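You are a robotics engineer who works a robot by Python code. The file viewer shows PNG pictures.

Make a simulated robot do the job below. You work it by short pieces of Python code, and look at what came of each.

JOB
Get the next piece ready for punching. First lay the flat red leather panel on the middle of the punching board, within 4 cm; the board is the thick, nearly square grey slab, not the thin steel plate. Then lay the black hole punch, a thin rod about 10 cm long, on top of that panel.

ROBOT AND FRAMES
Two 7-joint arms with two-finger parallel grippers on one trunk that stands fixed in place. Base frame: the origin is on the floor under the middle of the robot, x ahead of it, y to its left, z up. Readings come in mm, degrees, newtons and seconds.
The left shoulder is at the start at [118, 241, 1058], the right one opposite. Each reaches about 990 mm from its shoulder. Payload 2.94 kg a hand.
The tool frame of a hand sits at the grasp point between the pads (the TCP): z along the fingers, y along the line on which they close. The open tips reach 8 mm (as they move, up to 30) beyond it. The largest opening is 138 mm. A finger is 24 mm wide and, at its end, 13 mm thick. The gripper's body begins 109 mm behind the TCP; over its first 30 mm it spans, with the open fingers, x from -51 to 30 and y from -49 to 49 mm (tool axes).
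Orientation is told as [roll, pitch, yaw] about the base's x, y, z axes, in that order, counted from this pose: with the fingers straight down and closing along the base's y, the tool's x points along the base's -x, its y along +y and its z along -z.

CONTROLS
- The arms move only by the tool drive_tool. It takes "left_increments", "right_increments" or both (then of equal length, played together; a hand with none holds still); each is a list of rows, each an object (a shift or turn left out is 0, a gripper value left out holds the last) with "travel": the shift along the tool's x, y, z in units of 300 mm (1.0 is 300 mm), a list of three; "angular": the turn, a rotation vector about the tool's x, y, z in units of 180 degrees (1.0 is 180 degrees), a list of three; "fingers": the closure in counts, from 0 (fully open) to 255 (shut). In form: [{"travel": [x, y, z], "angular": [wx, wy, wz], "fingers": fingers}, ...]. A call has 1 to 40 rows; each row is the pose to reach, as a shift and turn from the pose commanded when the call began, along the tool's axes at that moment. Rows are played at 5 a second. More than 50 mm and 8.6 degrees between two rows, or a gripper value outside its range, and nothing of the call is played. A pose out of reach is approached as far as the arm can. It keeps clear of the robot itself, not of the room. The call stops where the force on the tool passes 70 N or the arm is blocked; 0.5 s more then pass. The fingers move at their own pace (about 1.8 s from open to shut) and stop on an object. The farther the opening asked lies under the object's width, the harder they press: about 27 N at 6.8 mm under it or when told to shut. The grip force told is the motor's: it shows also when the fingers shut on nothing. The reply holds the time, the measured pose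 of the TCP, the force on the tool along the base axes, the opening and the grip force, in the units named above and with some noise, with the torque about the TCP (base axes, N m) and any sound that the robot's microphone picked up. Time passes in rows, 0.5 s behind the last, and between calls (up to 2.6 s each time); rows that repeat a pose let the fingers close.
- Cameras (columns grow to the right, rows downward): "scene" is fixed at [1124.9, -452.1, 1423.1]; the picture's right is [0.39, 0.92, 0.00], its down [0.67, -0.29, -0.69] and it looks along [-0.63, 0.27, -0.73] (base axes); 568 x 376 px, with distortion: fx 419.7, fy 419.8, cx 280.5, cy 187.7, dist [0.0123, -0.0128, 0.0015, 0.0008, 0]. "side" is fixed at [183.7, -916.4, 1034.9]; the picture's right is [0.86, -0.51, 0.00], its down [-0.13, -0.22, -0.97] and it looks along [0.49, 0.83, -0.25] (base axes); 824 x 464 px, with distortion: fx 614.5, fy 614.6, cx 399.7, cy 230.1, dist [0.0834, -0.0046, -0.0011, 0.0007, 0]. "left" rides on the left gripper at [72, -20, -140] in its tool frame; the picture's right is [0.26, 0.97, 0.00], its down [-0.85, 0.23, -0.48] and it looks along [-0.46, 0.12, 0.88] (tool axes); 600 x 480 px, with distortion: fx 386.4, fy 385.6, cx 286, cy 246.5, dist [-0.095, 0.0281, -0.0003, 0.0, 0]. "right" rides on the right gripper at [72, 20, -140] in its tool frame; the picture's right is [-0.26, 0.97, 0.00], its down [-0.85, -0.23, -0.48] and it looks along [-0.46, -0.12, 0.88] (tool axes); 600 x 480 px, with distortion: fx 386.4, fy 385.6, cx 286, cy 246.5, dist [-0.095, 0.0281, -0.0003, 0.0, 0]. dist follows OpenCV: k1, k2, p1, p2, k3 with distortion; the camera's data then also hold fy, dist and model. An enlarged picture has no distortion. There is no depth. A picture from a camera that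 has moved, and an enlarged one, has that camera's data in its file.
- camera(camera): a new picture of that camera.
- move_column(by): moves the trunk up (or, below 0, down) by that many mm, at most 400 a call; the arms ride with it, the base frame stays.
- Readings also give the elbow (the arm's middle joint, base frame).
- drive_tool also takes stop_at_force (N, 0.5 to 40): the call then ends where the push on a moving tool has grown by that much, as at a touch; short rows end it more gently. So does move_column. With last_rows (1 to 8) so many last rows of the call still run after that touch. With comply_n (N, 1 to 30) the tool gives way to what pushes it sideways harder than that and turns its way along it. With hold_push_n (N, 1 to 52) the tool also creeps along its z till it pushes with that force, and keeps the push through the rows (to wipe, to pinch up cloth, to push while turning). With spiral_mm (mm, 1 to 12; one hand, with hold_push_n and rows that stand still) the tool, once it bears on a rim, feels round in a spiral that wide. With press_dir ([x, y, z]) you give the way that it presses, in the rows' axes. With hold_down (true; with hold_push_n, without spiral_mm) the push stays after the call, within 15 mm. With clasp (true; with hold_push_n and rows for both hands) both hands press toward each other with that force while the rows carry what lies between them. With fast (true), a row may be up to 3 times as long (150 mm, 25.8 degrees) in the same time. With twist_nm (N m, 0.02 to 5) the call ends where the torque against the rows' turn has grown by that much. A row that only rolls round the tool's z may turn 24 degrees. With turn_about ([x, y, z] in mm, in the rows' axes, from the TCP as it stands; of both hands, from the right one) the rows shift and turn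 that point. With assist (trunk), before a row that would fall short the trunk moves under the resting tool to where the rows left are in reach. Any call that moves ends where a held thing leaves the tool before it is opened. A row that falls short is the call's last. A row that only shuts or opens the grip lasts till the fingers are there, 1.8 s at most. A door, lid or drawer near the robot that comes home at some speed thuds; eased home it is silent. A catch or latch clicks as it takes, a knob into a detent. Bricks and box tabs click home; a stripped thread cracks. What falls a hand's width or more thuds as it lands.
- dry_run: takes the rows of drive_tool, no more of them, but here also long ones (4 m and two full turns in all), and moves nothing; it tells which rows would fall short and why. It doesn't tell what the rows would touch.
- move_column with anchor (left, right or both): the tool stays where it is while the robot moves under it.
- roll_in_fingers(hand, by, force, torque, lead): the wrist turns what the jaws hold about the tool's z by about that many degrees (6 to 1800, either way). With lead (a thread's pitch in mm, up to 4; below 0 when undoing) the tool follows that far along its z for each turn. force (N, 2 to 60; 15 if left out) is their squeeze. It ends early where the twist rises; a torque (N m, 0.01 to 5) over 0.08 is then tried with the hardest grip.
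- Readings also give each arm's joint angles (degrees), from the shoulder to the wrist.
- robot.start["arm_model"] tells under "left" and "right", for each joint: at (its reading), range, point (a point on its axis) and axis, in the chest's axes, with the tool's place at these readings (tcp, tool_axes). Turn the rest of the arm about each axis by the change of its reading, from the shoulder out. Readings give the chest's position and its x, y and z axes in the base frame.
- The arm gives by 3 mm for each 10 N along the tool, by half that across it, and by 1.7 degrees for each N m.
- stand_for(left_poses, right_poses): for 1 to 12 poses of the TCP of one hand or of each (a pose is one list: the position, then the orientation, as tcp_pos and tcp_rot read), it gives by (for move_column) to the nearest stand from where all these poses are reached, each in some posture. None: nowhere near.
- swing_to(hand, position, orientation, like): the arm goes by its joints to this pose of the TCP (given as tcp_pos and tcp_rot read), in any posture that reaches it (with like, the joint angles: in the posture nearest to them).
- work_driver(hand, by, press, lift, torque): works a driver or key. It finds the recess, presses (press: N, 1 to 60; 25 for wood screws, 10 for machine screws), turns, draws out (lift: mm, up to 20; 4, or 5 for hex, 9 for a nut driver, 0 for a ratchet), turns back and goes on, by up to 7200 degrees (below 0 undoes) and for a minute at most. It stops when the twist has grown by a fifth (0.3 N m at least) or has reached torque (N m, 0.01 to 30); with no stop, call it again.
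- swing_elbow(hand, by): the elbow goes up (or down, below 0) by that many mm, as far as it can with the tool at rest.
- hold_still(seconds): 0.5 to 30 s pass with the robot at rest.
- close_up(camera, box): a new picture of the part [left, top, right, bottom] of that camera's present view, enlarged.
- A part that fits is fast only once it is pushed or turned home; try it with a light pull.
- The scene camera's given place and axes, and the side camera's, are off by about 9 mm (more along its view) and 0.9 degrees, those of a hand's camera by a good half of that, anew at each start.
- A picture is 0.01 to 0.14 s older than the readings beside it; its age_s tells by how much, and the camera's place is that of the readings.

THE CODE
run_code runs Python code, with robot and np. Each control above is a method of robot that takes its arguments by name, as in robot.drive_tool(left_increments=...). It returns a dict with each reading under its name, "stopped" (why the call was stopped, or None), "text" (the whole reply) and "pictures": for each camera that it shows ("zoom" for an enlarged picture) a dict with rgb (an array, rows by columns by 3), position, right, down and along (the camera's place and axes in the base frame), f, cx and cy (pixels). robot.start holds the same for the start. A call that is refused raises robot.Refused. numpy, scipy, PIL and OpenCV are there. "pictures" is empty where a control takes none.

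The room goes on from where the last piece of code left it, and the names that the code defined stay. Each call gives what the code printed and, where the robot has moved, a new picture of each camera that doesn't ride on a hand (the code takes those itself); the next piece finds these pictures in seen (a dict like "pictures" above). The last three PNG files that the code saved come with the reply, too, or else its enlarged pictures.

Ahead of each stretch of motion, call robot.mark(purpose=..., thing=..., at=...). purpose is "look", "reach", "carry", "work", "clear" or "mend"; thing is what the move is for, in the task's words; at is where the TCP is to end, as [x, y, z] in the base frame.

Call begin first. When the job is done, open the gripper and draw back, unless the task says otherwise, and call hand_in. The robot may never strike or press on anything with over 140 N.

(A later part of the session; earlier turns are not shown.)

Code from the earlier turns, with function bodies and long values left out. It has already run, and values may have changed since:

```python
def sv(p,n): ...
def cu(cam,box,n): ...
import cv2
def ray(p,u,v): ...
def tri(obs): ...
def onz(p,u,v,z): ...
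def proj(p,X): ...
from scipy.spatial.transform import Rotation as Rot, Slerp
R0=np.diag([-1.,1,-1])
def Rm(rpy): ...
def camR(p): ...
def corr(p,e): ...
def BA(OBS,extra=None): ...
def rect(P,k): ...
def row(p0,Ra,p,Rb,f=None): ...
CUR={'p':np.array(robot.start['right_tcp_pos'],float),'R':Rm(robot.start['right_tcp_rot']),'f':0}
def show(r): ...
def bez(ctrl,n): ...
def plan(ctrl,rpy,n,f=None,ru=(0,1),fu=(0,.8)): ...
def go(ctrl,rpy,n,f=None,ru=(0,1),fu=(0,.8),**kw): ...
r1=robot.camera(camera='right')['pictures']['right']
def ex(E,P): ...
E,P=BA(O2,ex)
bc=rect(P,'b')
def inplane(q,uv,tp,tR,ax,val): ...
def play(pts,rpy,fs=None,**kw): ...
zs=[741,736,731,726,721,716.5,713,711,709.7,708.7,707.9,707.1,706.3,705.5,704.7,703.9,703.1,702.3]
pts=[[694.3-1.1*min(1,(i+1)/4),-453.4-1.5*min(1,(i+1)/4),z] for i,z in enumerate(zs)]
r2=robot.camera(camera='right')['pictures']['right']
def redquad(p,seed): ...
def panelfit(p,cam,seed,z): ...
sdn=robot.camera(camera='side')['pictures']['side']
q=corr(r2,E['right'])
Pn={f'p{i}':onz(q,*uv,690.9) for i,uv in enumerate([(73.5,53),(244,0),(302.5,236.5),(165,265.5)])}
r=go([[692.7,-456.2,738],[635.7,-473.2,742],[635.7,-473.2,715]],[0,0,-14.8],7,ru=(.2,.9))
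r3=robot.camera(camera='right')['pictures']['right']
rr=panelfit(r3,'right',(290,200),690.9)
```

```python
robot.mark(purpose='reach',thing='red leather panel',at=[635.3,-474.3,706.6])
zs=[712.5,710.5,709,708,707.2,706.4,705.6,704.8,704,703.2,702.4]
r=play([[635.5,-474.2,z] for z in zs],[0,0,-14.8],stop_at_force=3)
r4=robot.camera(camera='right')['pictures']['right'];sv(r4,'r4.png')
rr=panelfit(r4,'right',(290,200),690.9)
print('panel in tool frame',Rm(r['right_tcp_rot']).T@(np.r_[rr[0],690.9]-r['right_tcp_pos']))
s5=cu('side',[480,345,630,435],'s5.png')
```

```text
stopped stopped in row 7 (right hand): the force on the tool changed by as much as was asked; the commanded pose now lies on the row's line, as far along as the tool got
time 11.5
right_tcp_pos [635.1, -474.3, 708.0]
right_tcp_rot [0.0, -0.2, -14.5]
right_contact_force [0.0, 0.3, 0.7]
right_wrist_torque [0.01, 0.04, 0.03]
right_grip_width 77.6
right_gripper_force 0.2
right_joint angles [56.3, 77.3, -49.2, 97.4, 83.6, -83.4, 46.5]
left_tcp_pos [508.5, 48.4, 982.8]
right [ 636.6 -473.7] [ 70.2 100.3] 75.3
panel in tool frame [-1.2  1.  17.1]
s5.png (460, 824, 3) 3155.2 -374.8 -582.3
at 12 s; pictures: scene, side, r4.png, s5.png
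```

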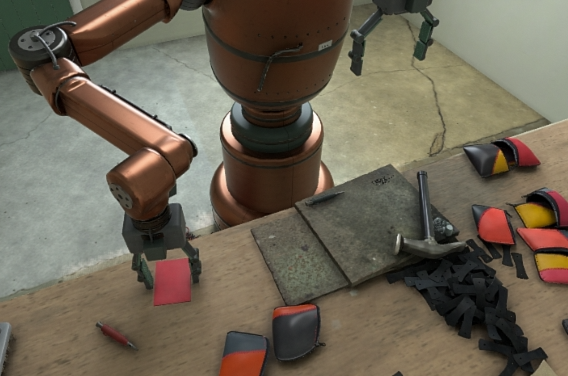

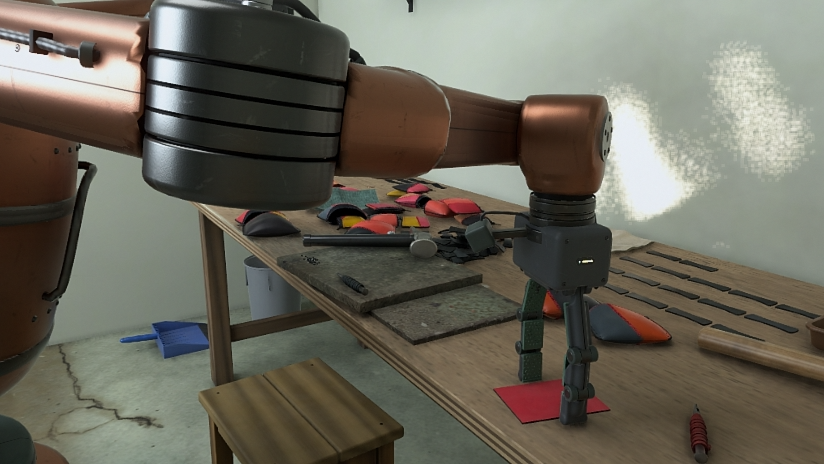

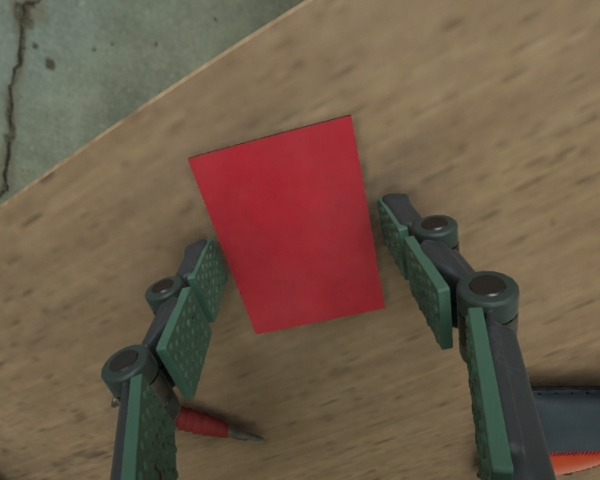

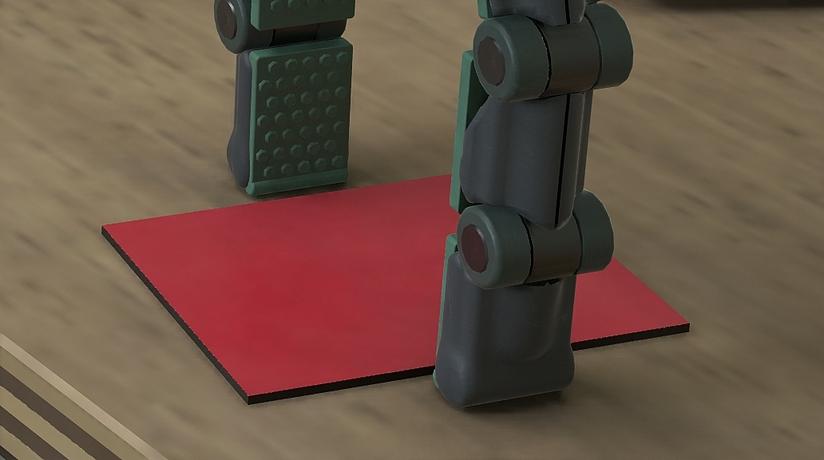

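```python
p=CUR['p'].copy()
r=play([p+[0,0,-.5]]*3,r['right_tcp_rot'],[120,128,135])
r5=robot.camera(camera='right')['pictures']['right'];sv(r5,'r5.png')
s5=cu('side',[480,345,630,435],'s5.png')
```

```text
stopped None
time 12.9
right_tcp_pos [634.8, -473.1, 710.1]
right_tcp_rot [0.0, -0.4, -14.6]
right_contact_force [-0.3, 0.5, 8.6]
right_wrist_torque [-0.01, 0.03, 0.05]
right_grip_width 65.2
right_gripper_force 0.7
right_joint angles [56.3, 77.5, -49.0, 97.8, 83.6, -83.4, 46.7]
left_tcp_pos [508.2, 48.6, 982.9]
s5.png (460, 824, 3) 3155.2 -374.8 -582.3
at 13 s; pictures: scene, side, r5.png, s5.png
```

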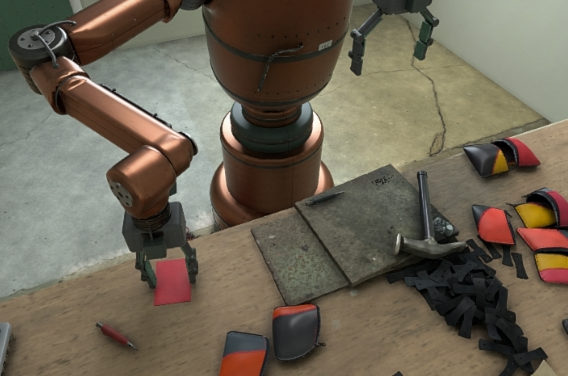

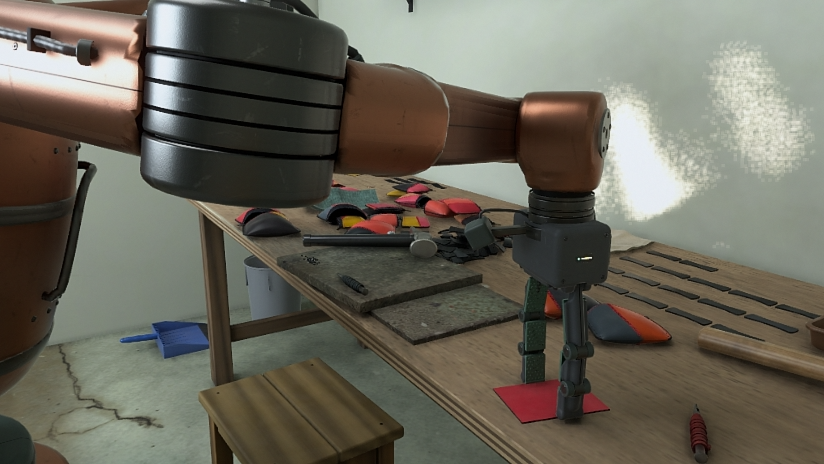

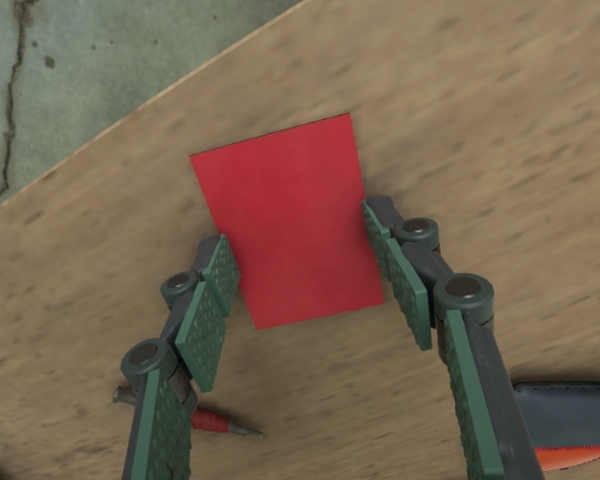

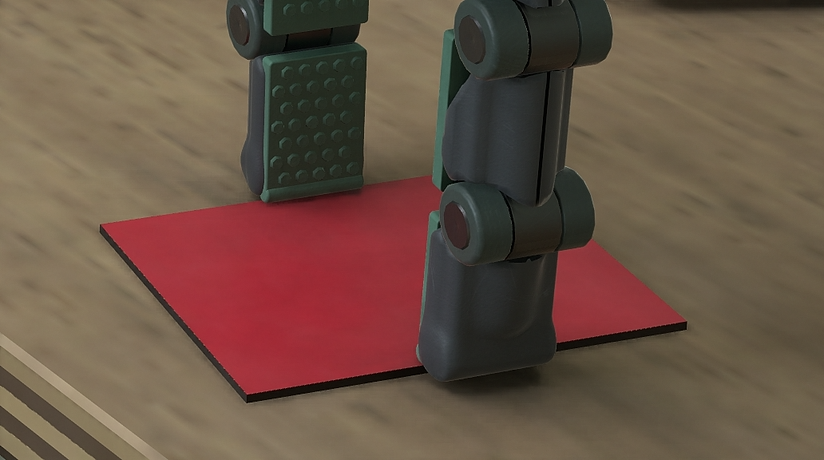

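```python
s6a=cu('side',[505,360,605,430],'s6a.png')
robot.mark(purpose='mend',thing='red leather panel',at=[635.1,-474.3,707])
rp=Rot.from_matrix(CUR['R']@R0).as_euler('xyz',degrees=True)
p=CUR['p'].copy()
r=play([p+[0,0,2.5],p+[0,0,2.5],p+[0,0,0],p+[0,0,-1.7],p+[0,0,-2.7]],rp,[125,112,112,112,112])
print(CUR['p'])
s6=cu('side',[505,360,605,430],'s6.png')
r6=cu('right',[170,170,420,340],'r6.png')
```

```text
s6a.png (460, 824, 3) 4064.0 -602.5 -848.9
stopped None
time 14.4
right_tcp_pos [635.1, -473.5, 707.0]
right_tcp_rot [0.0, -0.1, -14.5]
right_contact_force [-1.2, -0.2, 6.0]
right_wrist_torque [-0.04, 0.01, 0.06]
right_grip_width 77.5
right_gripper_force 0.5
right_joint angles [56.3, 77.1, -49.1, 97.3, 83.7, -83.6, 46.5]
left_tcp_pos [508.2, 48.5, 983.1]
[ 635.1 -474.3  704.8]
s6.png (460, 824, 3) 4064.0 -602.5 -848.9
r6.png (479, 600, 3) 912.8 277.9 218.5
at 14 s; pictures: scene, side, s6a.png, s6.png, r6.png
```

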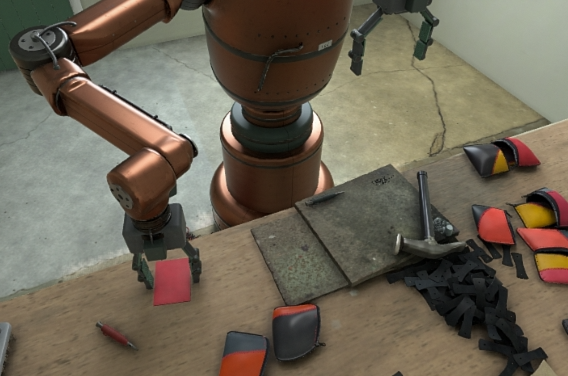

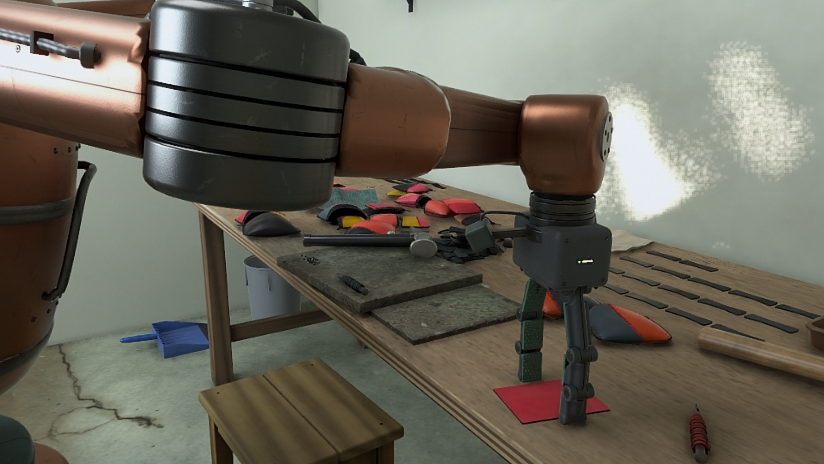

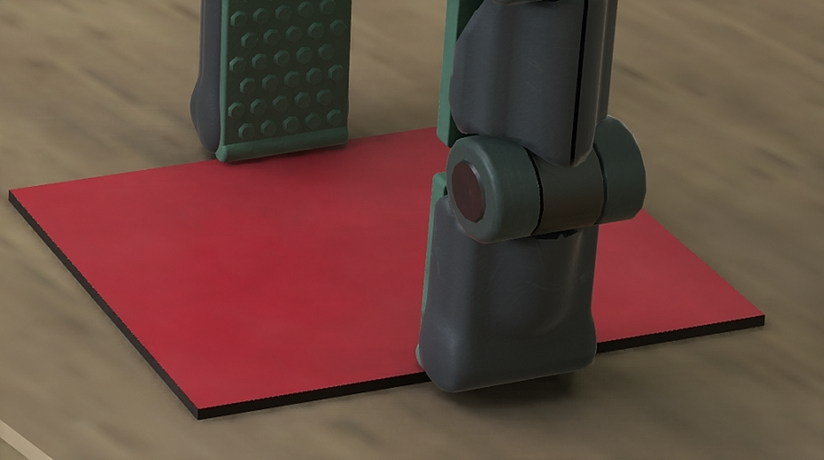

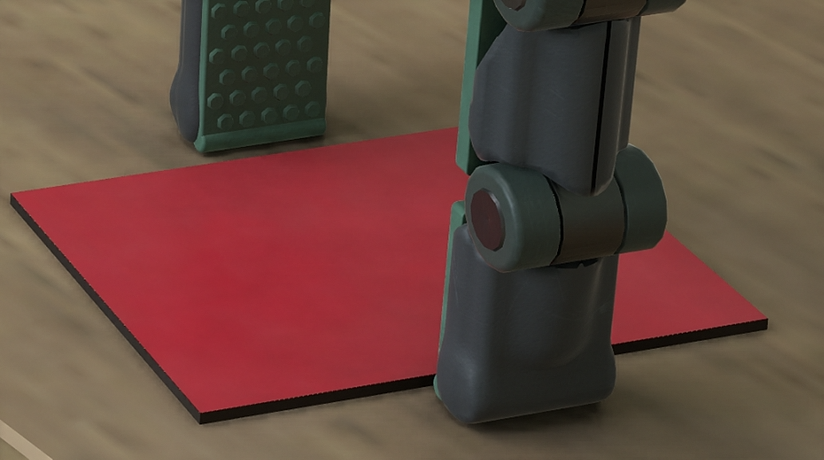

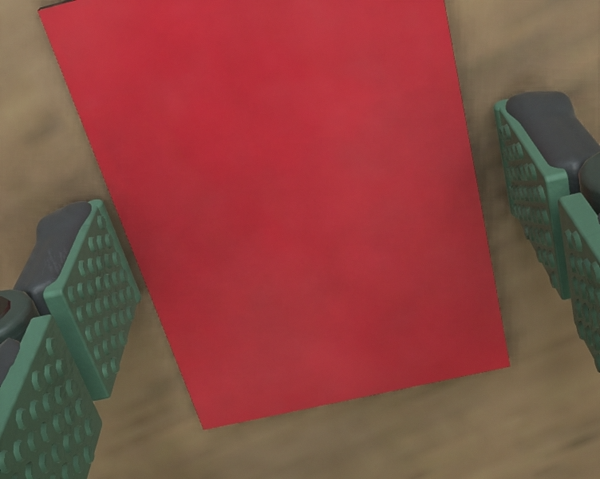

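```python
p=CUR['p'].copy()
r=play([p],rp,[130])
s7=cu('side',[505,360,605,430],'s7.png')
r7=cu('right',[170,170,420,340],'r7.png')
```

```text
stopped None
time 14.9
right_tcp_pos [635.8, -472.0, 708.2]
right_tcp_rot [-0.1, -0.2, -14.5]
right_contact_force [0.0, -0.4, 7.7]
right_wrist_torque [-0.01, 0.05, -0.02]
right_grip_width 68.2
right_gripper_force 2.7
right_joint angles [56.3, 77.2, -49.1, 97.4, 83.6, -83.7, 46.7]
left_tcp_pos [507.7, 49.2, 980.9]
s7.png (460, 824, 3) 4064.0 -602.5 -848.9
r7.png (479, 600, 3) 912.8 277.9 218.5
at 15 s; pictures: scene, side, s7.png, r7.png
```

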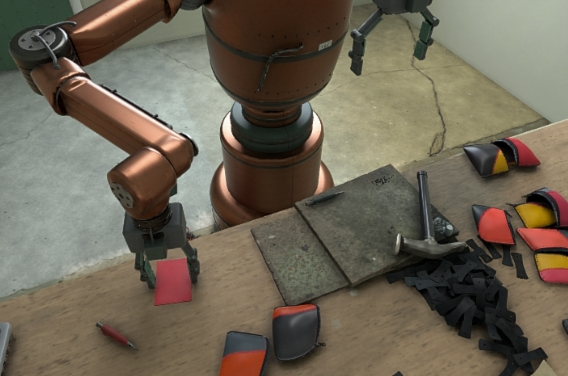

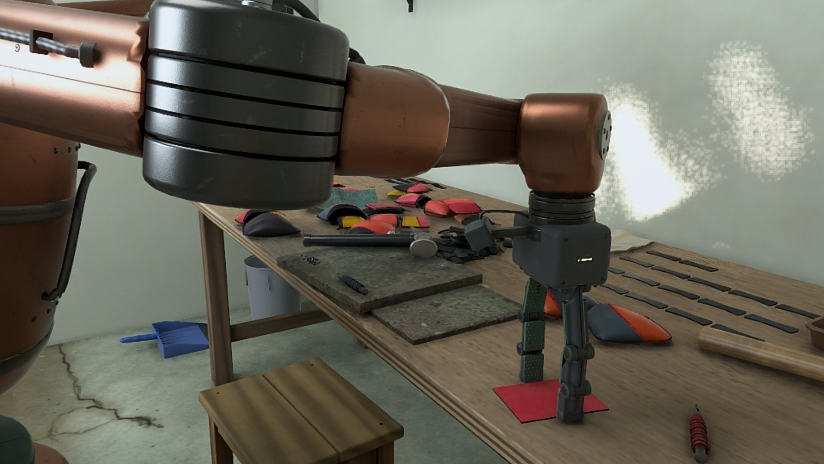

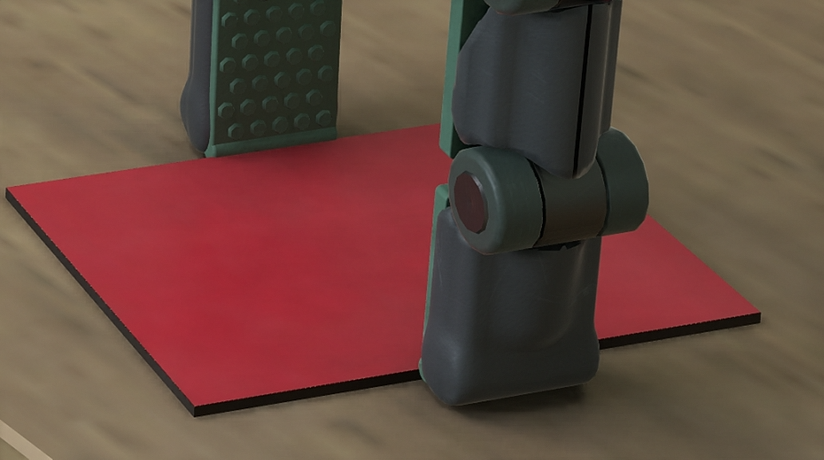

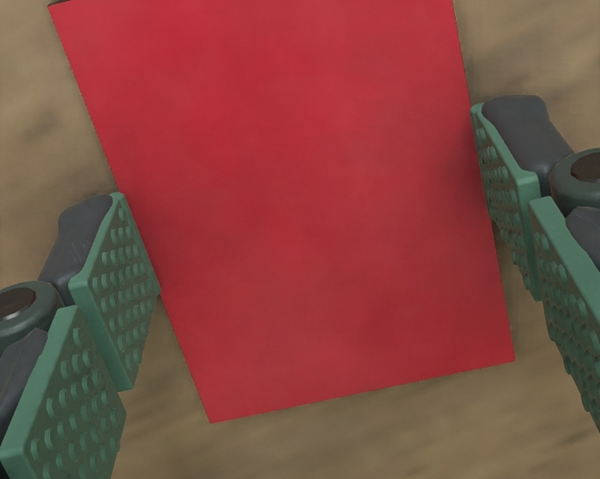

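```python
robot.mark(purpose='carry',thing='red leather panel',at=[665,-27,732])
p=CUR['p'].copy()
r=play([p+[0,0.5,2],p+[0,1,6],p+[0,1.5,13],p+[0,2,20],p+[0,2,24]],rp)
s8=cu('side',[480,320,630,435],'s8.png')
r8=cu('right',[170,170,420,340],'r8.png')
```

```text
stopped stopped in row 5 (right hand): the held thing left the tool; the commanded pose is now the measured one
time 16.2
right_tcp_pos [635.2, -472.7, 727.5]
right_tcp_rot [0.0, -0.1, -14.5]
right_contact_force [0.5, 0.0, -0.8]
right_wrist_torque [0.0, -0.01, 0.0]
right_grip_width 67.4
right_gripper_force 0.0
right_joint angles [57.4, 78.1, -48.2, 98.2, 84.9, -85.4, 46.9]
left_tcp_pos [508.1, 48.7, 980.9]
s8.png (460, 824, 3) 2476.4 -206.0 -358.1
r8.png (479, 600, 3) 912.8 277.9 218.5
at 16 s; pictures: scene, side, s8.png, r8.png
```

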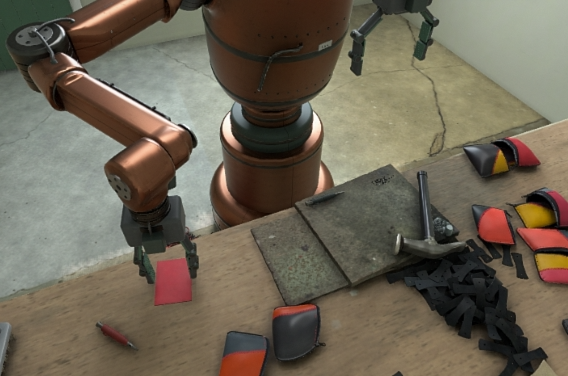

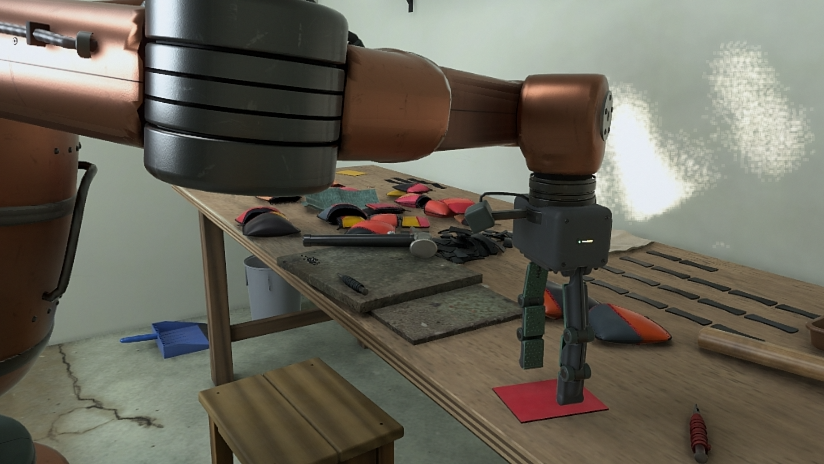

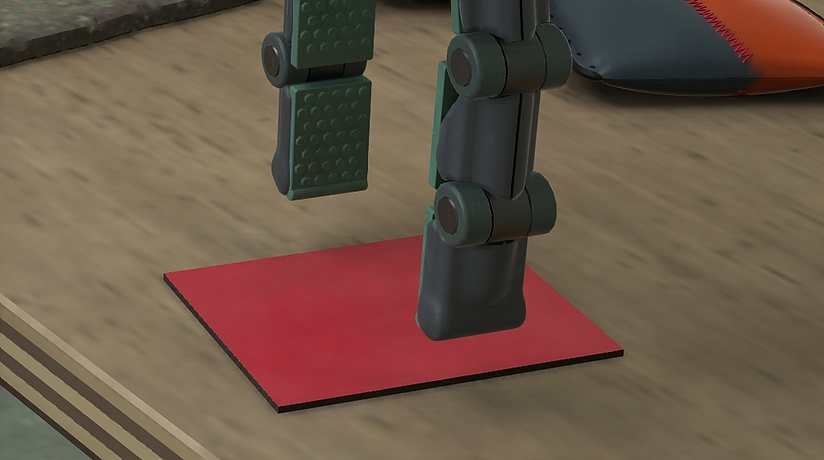

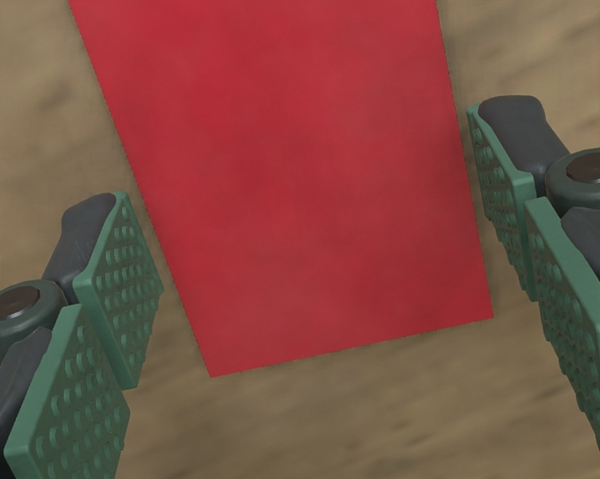

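```python
r9=robot.camera(camera='right')['pictures']['right'];sv(r9,'r9.png')
rr=panelfit(r9,'right',(290,200),690.9)
q=corr(r9,E['right']);im=cv2.GaussianBlur(r9['rgb'].astype(float),(0,0),1)
g=(im[...,0]-im[...,1])/(im[...,0]+im[...,1])
ed=[]
for u in range(10,280,20):
    col=g[:260,u];v=np.argmax(np.convolve(col>0.012,np.ones(8),'valid')>=8)
    if v>2: ed.append(onz(q,u,v,688.9));print(u,v,ed[-1])
ed=np.array(ed);k=np.polyfit(ed[:,1],ed[:,0],1);print('edge slope deg',np.degrees(np.arctan(k[0])),'x at -465',np.polyval(k,-465))
qs=corr(s8,E['side']);print('side cam',[onz(qs,*uv,688.9) for uv in[(0,293),(110,378),(217,459)]])
s9=cu('side',[430,360,560,464],'s9.png')
s10=cu('side',[225,60,305,115],'s10.png')
```

```text
right [ 635.6 -473.9] [ 70.5 100.7] 75.4
10 200 [ 550.7 -596.7  688.9]
30 9 [ 494.1 -522.   688.9]
50 171 [ 550.6 -565.9  688.9]
70 157 [ 550.7 -551.8  688.9]
90 143 [ 550.7 -538.3  688.9]
110 129 [ 550.7 -525.3  688.9]
130 116 [ 551.  -513.2  688.9]
150 102 [ 550.8 -501.3  688.9]
170 89 [ 551.  -490.   688.9]
190 76 [ 551.1 -479.1  688.9]
210 62 [ 550.8 -468.2  688.9]
230 49 [ 550.8 -457.9  688.9]
250 37 [ 551.1 -448.1  688.9]
270 24 [ 551.  -438.3  688.9]
edge slope deg 1.8749953783335014 x at -465 548.1496742522662
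side cam [array([ 552.8, -408.8,  688.9]), array([ 552.3, -458.9,  688.9]), array([ 552.2, -501.4,  688.9])]
s9.png (460, 824, 3) 2753.1 -10.7 -576.9
s10.png (460, 824, 3) 5176.3 1536.5 1419.8
at 16 s; pictures: r9.png, s9.png, s10.png
```

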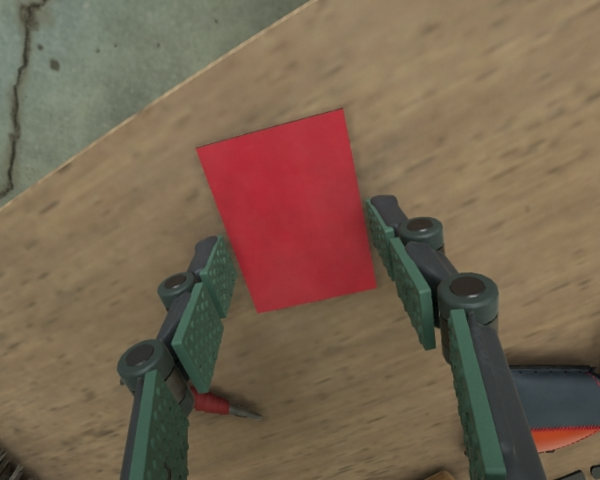

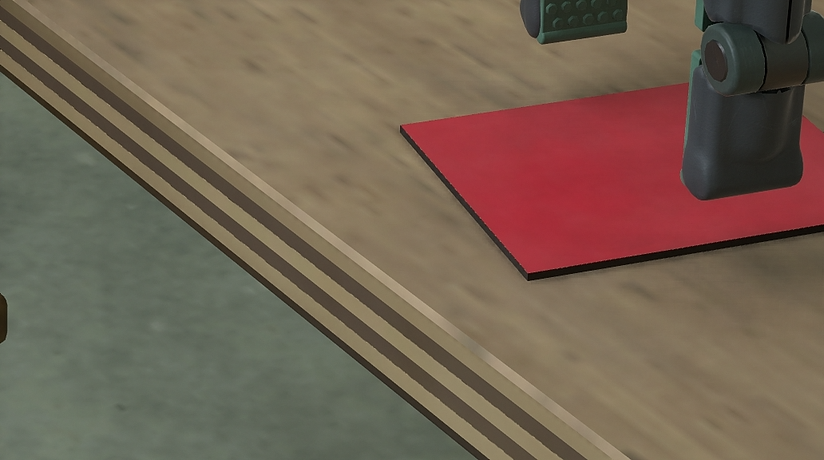

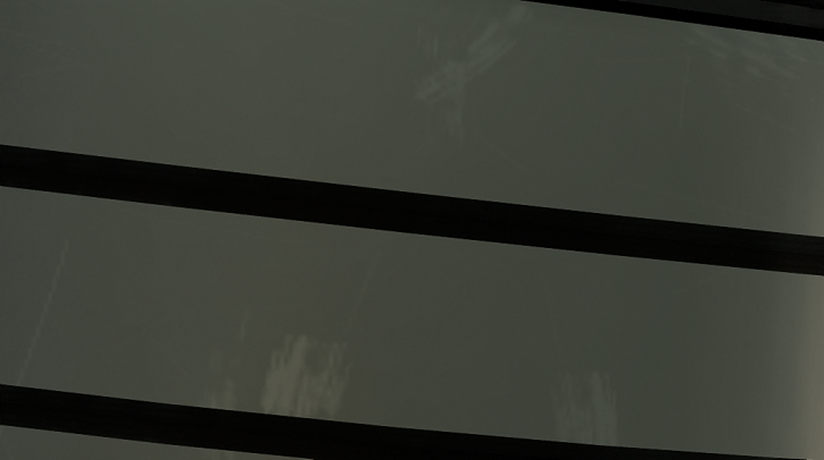

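```python
a=np.radians(-14.6);gp=np.array(rr[0])-36*np.array([np.cos(a),np.sin(a)]);print(gp)
W=[([*gp,706],-14.6),([535,gp[1],707],0),([535,gp[1],700],0),([535,gp[1],780],0),([600,-260,800],45),([667,-62,780],92),([667,-62,732],92)]
print(robot.dry_run(right_increments=[row(CUR['p'],CUR['R'],p,Rm([0,0,y])) for p,y in W])['text'])
robot.mark(purpose='mend',thing='red leather panel',at=[float(gp[0]),float(gp[1]),707])
p=CUR['p'].copy();pts=[]
for u,z in[(.12,727),(.45,725),(.8,721),(1,715),(1,710),(1,707.2),(1,705.8)]:
    pts.append([*(p[:2]+(gp-p[:2])*u),z])
r=play(pts,[0,0,-14.6],[110]*len(pts))
ra=robot.camera(camera='right')['pictures']['right'];rr=panelfit(ra,'right',(300,250),690.9)
off=Rm(r['right_tcp_rot']).T@(np.r_[rr[0],690.9]-r['right_tcp_pos']);print('panel in tool',off)
if abs(off[1])<3 and abs(off[0]+36)<4 and r['right_tcp_pos'][2]<708.2:
    r=play([CUR['p'].copy()],[0,0,-14.6],[130])
sv(robot.camera(camera='right')['pictures']['right'],'r10.png')
s10=cu('side',[460,350,630,450],'s10.png')
```

```text
[ 600.8 -464.8]
every row is in reach
stopped None
time 17.9
right_tcp_pos [600.6, -463.1, 706.5]
right_tcp_rot [0.0, -0.1, -14.5]
right_contact_force [-1.0, 0.5, 4.6]
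right_wrist_torque [0.05, 0.05, 0.01]
right_grip_width 78.9
right_gripper_force 0.5
right_joint angles [52.3, 81.4, -47.7, 105.6, 84.1, -81.6, 50.7]
left_tcp_pos [507.9, 49.0, 981.0]
right [ 635.9 -471.7] [ 70.4 100.7] 75.3
panel in tool [-36.3   0.5  15.7]
stopped None
time 18.7
right_tcp_pos [601.3, -463.8, 710.4]
right_tcp_rot [0.0, -0.2, -14.5]
right_contact_force [-1.0, 1.2, 11.0]
right_wrist_torque [-0.04, 0.09, 0.03]
right_grip_width 66.0
right_gripper_force 3.2
right_joint angles [52.5, 81.5, -47.6, 105.5, 84.3, -81.8, 50.6]
left_tcp_pos [507.5, 49.3, 980.9]
s10.png (460, 824, 3) 2844.9 -251.5 -547.8
at 19 s; pictures: scene, side, r10.png, s10.png
```

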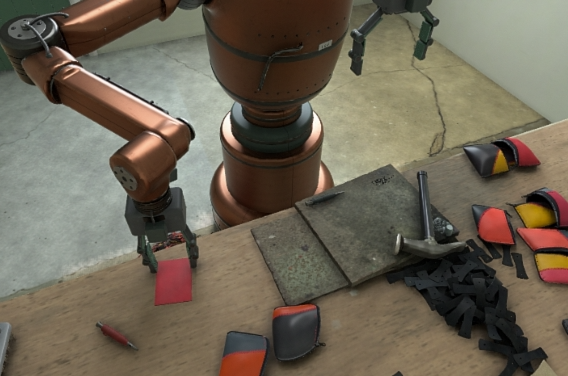

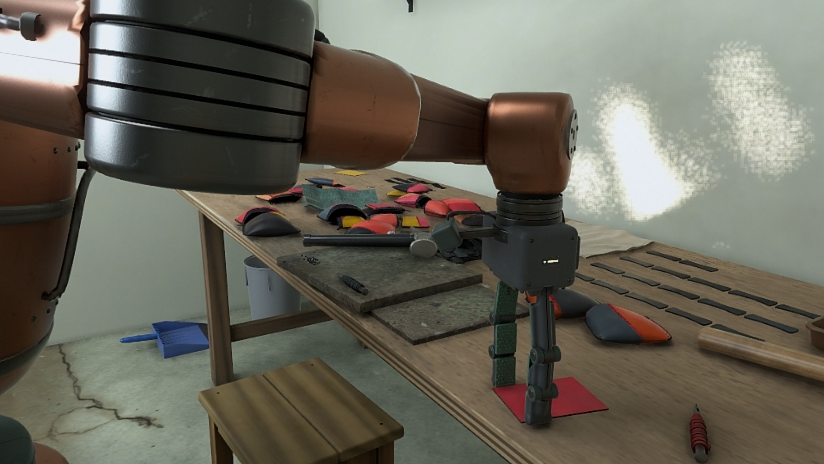

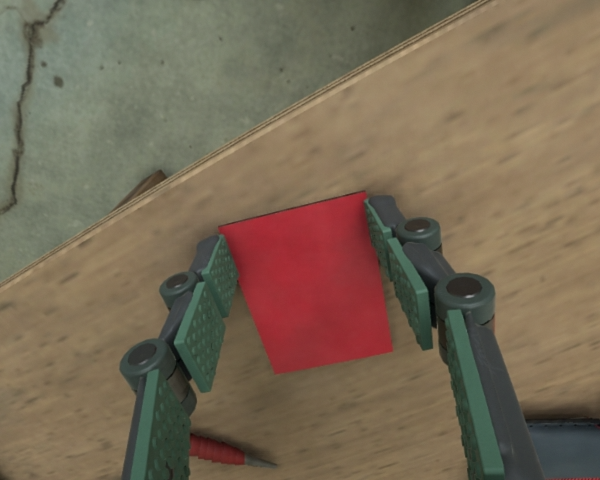

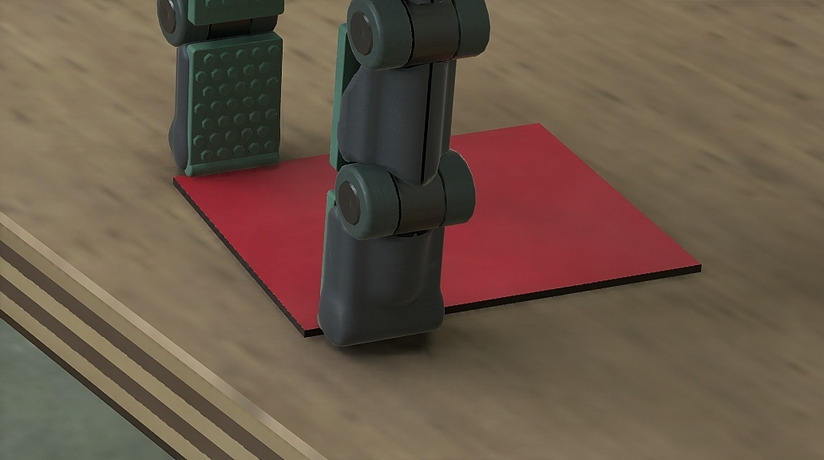

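```python
robot.mark(purpose='work',thing='red leather panel',at=[545,-464.8,710])
p0=CUR['p'].copy();rows=[];n=10
for i in range(1,n+1):
    u=(1-np.cos(np.pi*i/n))/2
    pt=np.array([p0[0]+(545-p0[0])*u,p0[1],708.0]);Rb=Rm([0,0,-14.6*(1-min(1,u/.85))])
    rows.append(row(p0,CUR['R'],pt,Rb))
r=robot.drive_tool(right_increments=rows);show(r)
if r['stopped']: CUR['p']=np.array(r['right_tcp_pos'],float);CUR['R']=Rm(r['right_tcp_rot'])
else: CUR['p']=pt;CUR['R']=Rb
ra=robot.camera(camera='right')['pictures']['right'];sv(ra,'r11.png')
s11=cu('side',[400,350,600,464],'s11.png')
rr=panelfit(ra,'right',(320,340),690.9)
print('panel in tool',Rm(r['right_tcp_rot']).T@(np.r_[rr[0],690.9]-r['right_tcp_pos']))
```

```text
stopped None
time 21.1
right_tcp_pos [546.3, -464.9, 710.0]
right_tcp_rot [-0.1, -0.5, 0.2]
right_contact_force [3.1, -1.0, 8.5]
right_wrist_torque [0.0, -0.1, 0.01]
right_grip_width 64.9
right_gripper_force 0.8
right_joint angles [46.1, 89.8, -46.2, 116.3, 85.6, -76.2, 39.5]
left_tcp_pos [507.9, 49.0, 980.8]
s11.png (460, 824, 3) 2504.7 8.1 -483.4
right [ 582.4 -463.5] [69.8 99.9] 88.5
panel in tool [-35.9   1.3  19.4]
at 21 s; pictures: scene, side, r11.png, s11.png
```

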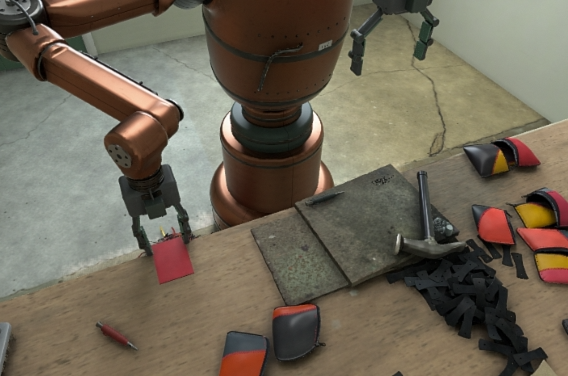

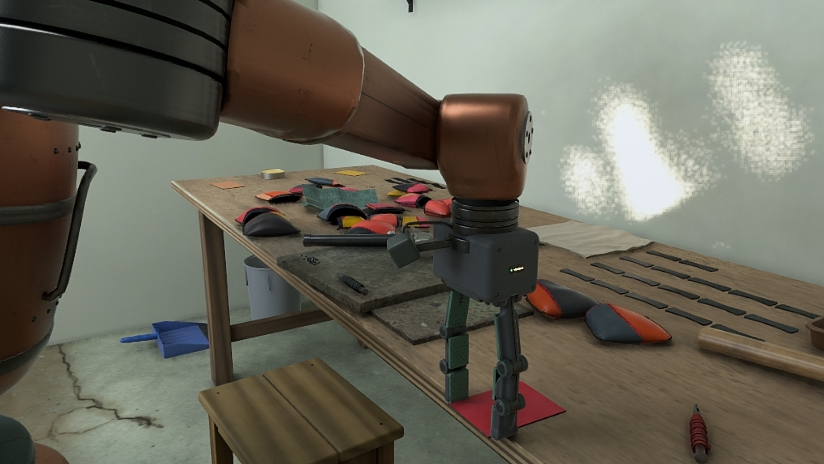

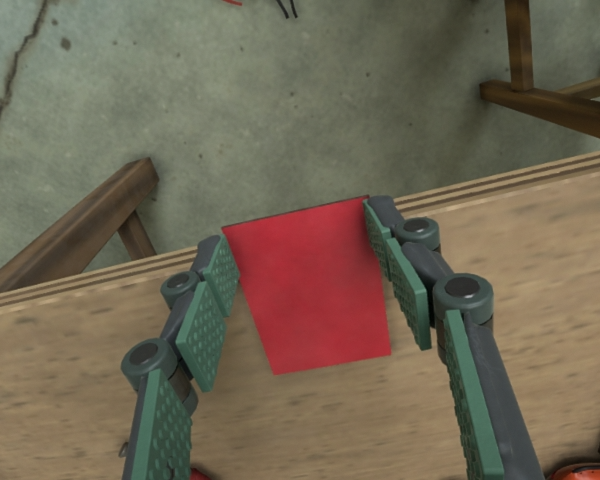

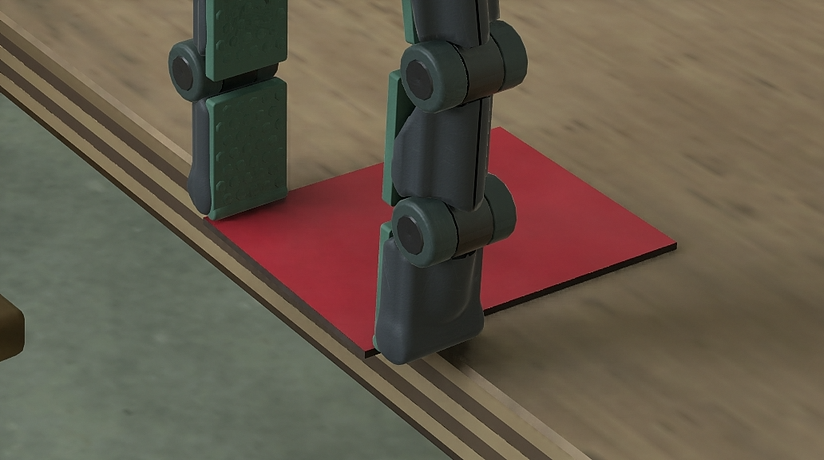

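```python
robot.mark(purpose='reach',thing='red leather panel',at=[536,-462.8,702.3])
pts=[[546,-464.8,712],[544,-464.2,713.5],[539,-463.2,713.5],[536,-462.8,711.5],[536,-462.8,708],[536,-462.8,704.5],[536,-462.8,702.5]]
r=play(pts,[0,0,-0.8],[122,105,105,105,105,105,105])
ra=robot.camera(camera='right')['pictures']['right'];sv(ra,'r12.png')
s12=cu('side',[400,350,600,464],'s12.png')
rr=panelfit(ra,'right',(320,340),690.9)
print('panel in tool',Rm(r['right_tcp_rot']).T@(np.r_[rr[0],690.9]-r['right_tcp_pos']))
```

```text
stopped None
time 22.8
right_tcp_pos [537.0, -462.2, 703.4]
right_tcp_rot [0.3, 0.1, -0.8]
right_contact_force [-0.4, 0.2, 0.1]
right_wrist_torque [0.02, 0.0, 0.01]
right_grip_width 80.7
right_gripper_force 0.1
right_joint angles [44.8, 90.4, -46.3, 117.6, 85.3, -75.2, 41.2]
left_tcp_pos [508.2, 48.7, 980.8]
s12.png (460, 824, 3) 2504.7 8.1 -483.4
right [ 581.  -459.4] [ 70.4 100.2] 87.2
panel in tool [-44.    3.3  12.4]
at 23 s; pictures: scene, side, r12.png, s12.png
```

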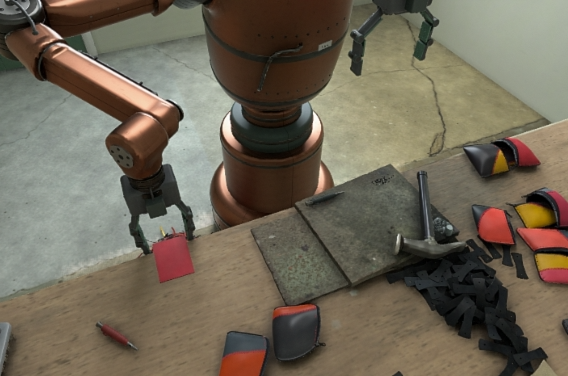

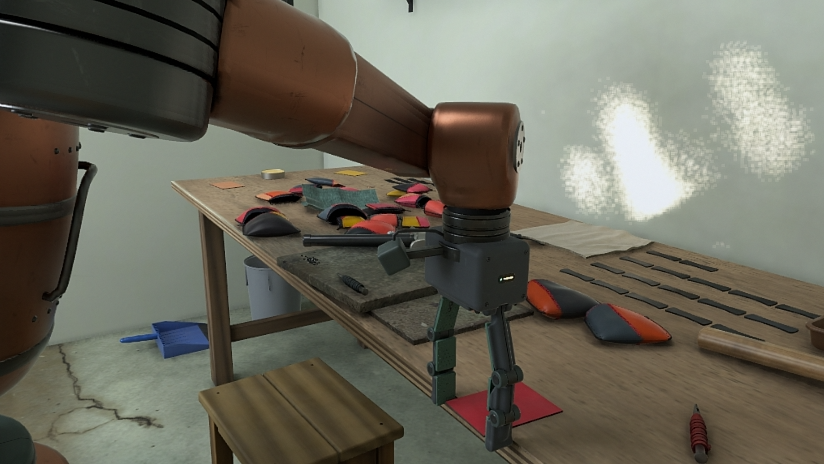

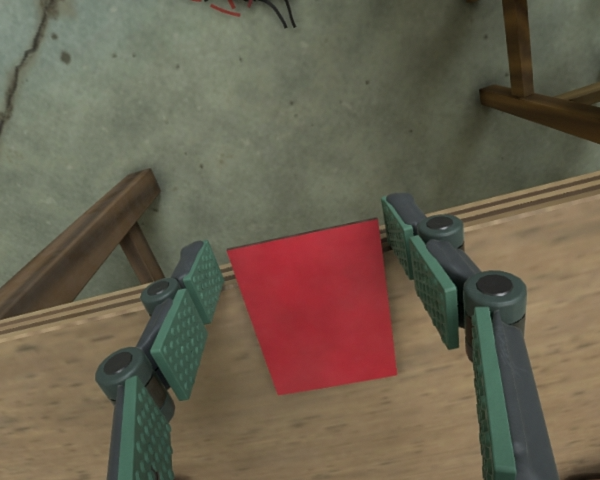

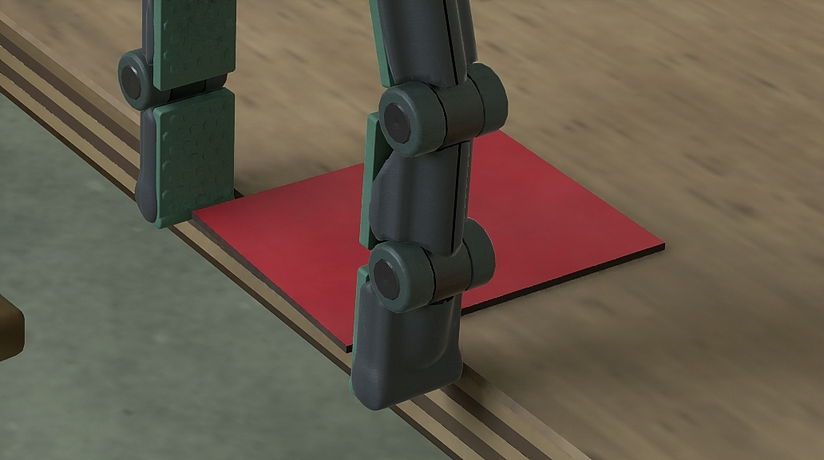

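```python
r=play([[535.7,-460,701],[535.7,-460,701]],[0,0,-1.3],[115,138])
s13a=cu('side',[400,350,600,464],'s13a.png')
zg=r['right_tcp_pos'][2]
if r['right_gripper_force']>8 and r['right_grip_width']>65:
    robot.mark(purpose='carry',thing='red leather panel',at=[667,-70,733])
    r=play([[535.7,-460,z] for z in(704,711,722,733,739)],[0,0,-1.3])
ra=robot.camera(camera='right')['pictures']['right'];sv(ra,'r13.png')
s13=cu('side',[400,320,620,464],'s13.png')
```

```text
stopped None
time 23.7
right_tcp_pos [536.7, -460.0, 700.1]
right_tcp_rot [0.2, 0.0, -1.3]
right_contact_force [-1.5, -1.0, 2.0]
right_wrist_torque [0.0, -0.03, 0.0]
right_grip_width 69.9
right_gripper_force 21.4
right_joint angles [44.7, 90.1, -46.4, 117.9, 84.8, -75.2, 42.3]
left_tcp_pos [506.9, 49.1, 982.1]
s13a.png (460, 824, 3) 2504.7 8.1 -483.4
stopped None
time 25.1
right_tcp_pos [536.2, -459.6, 736.3]
right_tcp_rot [0.3, 0.0, -1.3]
right_contact_force [-0.2, 0.2, -0.3]
right_wrist_torque [-0.04, 0.0, -0.01]
right_grip_width 69.9
right_gripper_force 20.9
right_joint angles [46.8, 92.7, -44.0, 119.2, 89.0, -78.0, 41.9]
left_tcp_pos [507.0, 49.2, 982.1]
s13.png (460, 824, 3) 1983.7 60.3 -287.1
at 25 s; pictures: scene, side, s13a.png, r13.png, s13.png
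```

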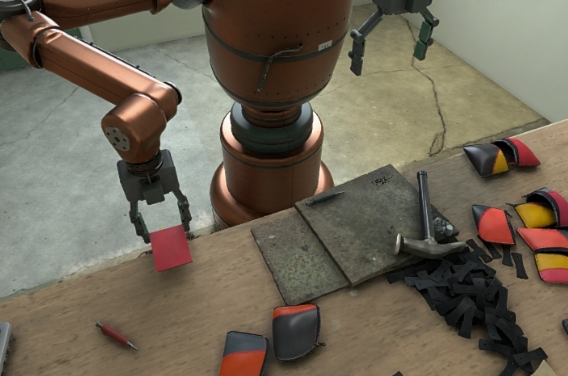

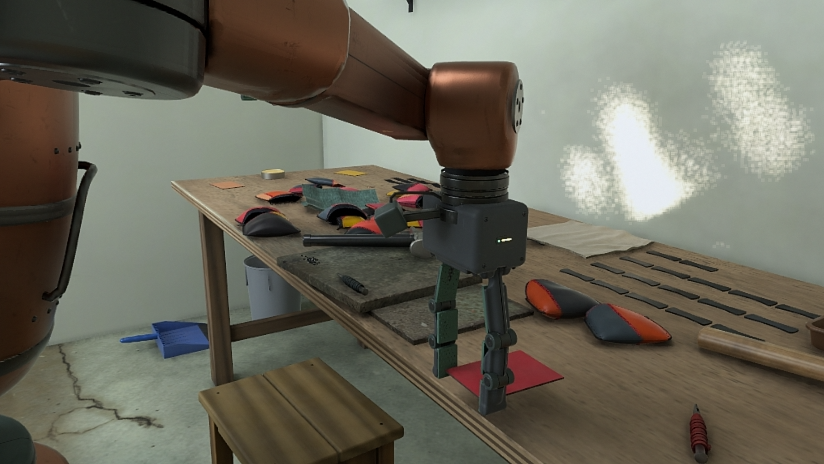

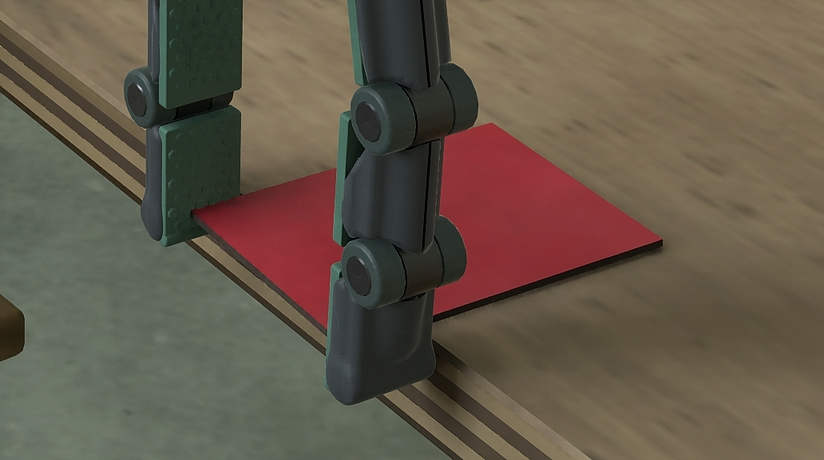

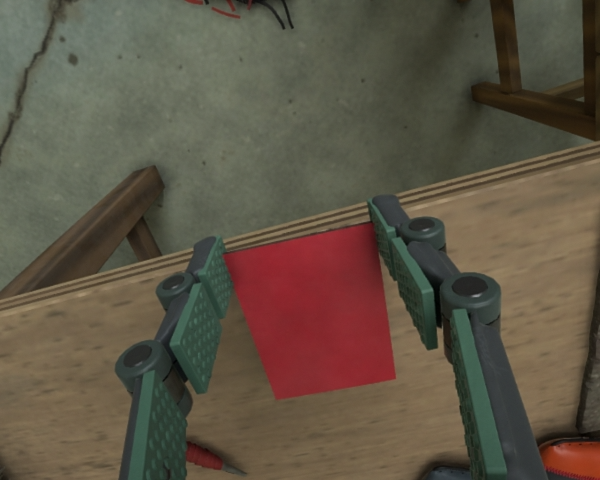

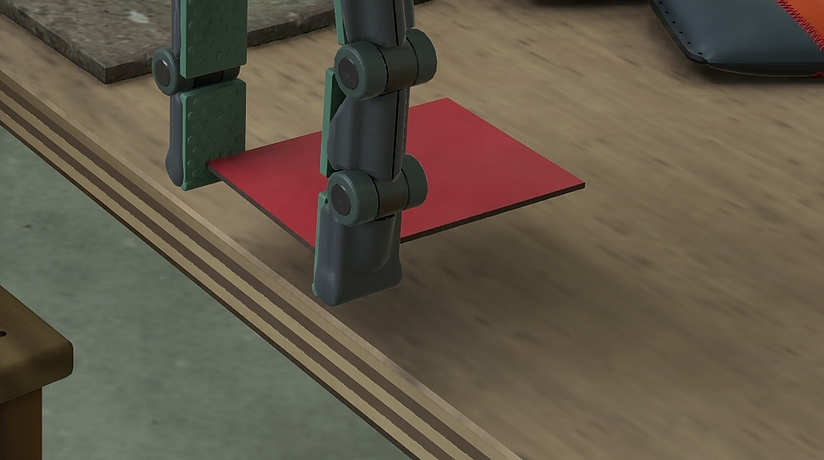

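```python
yw=94.0;ax=np.array([np.cos(np.radians(yw)),np.sin(np.radians(yw))])
tg=bc[:2]-43.5*ax;print(tg)
robot.mark(purpose='carry',thing='red leather panel',at=[float(tg[0]),float(tg[1]),733])
r=go([[550,-440,830],[tg[0],tg[1]-25,845],[tg[0],tg[1],744]],[0,4.5,yw],21,ru=(0,.92))
ra=robot.camera(camera='right')['pictures']['right'];sv(ra,'r14.png')
s14=cu('side',[260,200,560,370],'s14.png')
c14=cu('scene',[240,140,480,320],'c14.png')
```

```text
[667.9 -70.1]
stopped None
time 30.0
right_tcp_pos [669.0, -68.6, 742.9]
right_tcp_rot [0.1, 4.3, 94.2]
right_contact_force [0.5, 0.5, -0.3]
right_wrist_torque [0.01, 0.03, 0.02]
right_grip_width 69.9
right_gripper_force 21.3
right_joint angles [83.5, 37.4, -65.0, 94.6, 77.8, -97.3, -21.8]
left_tcp_pos [507.0, 49.4, 982.0]
s14.png (460, 824, 3) 1667.9 384.6 81.4
c14.png (377, 568, 3) 879.7 117.9 99.9
at 30 s; pictures: scene, side, r14.png, s14.png, c14.png
```

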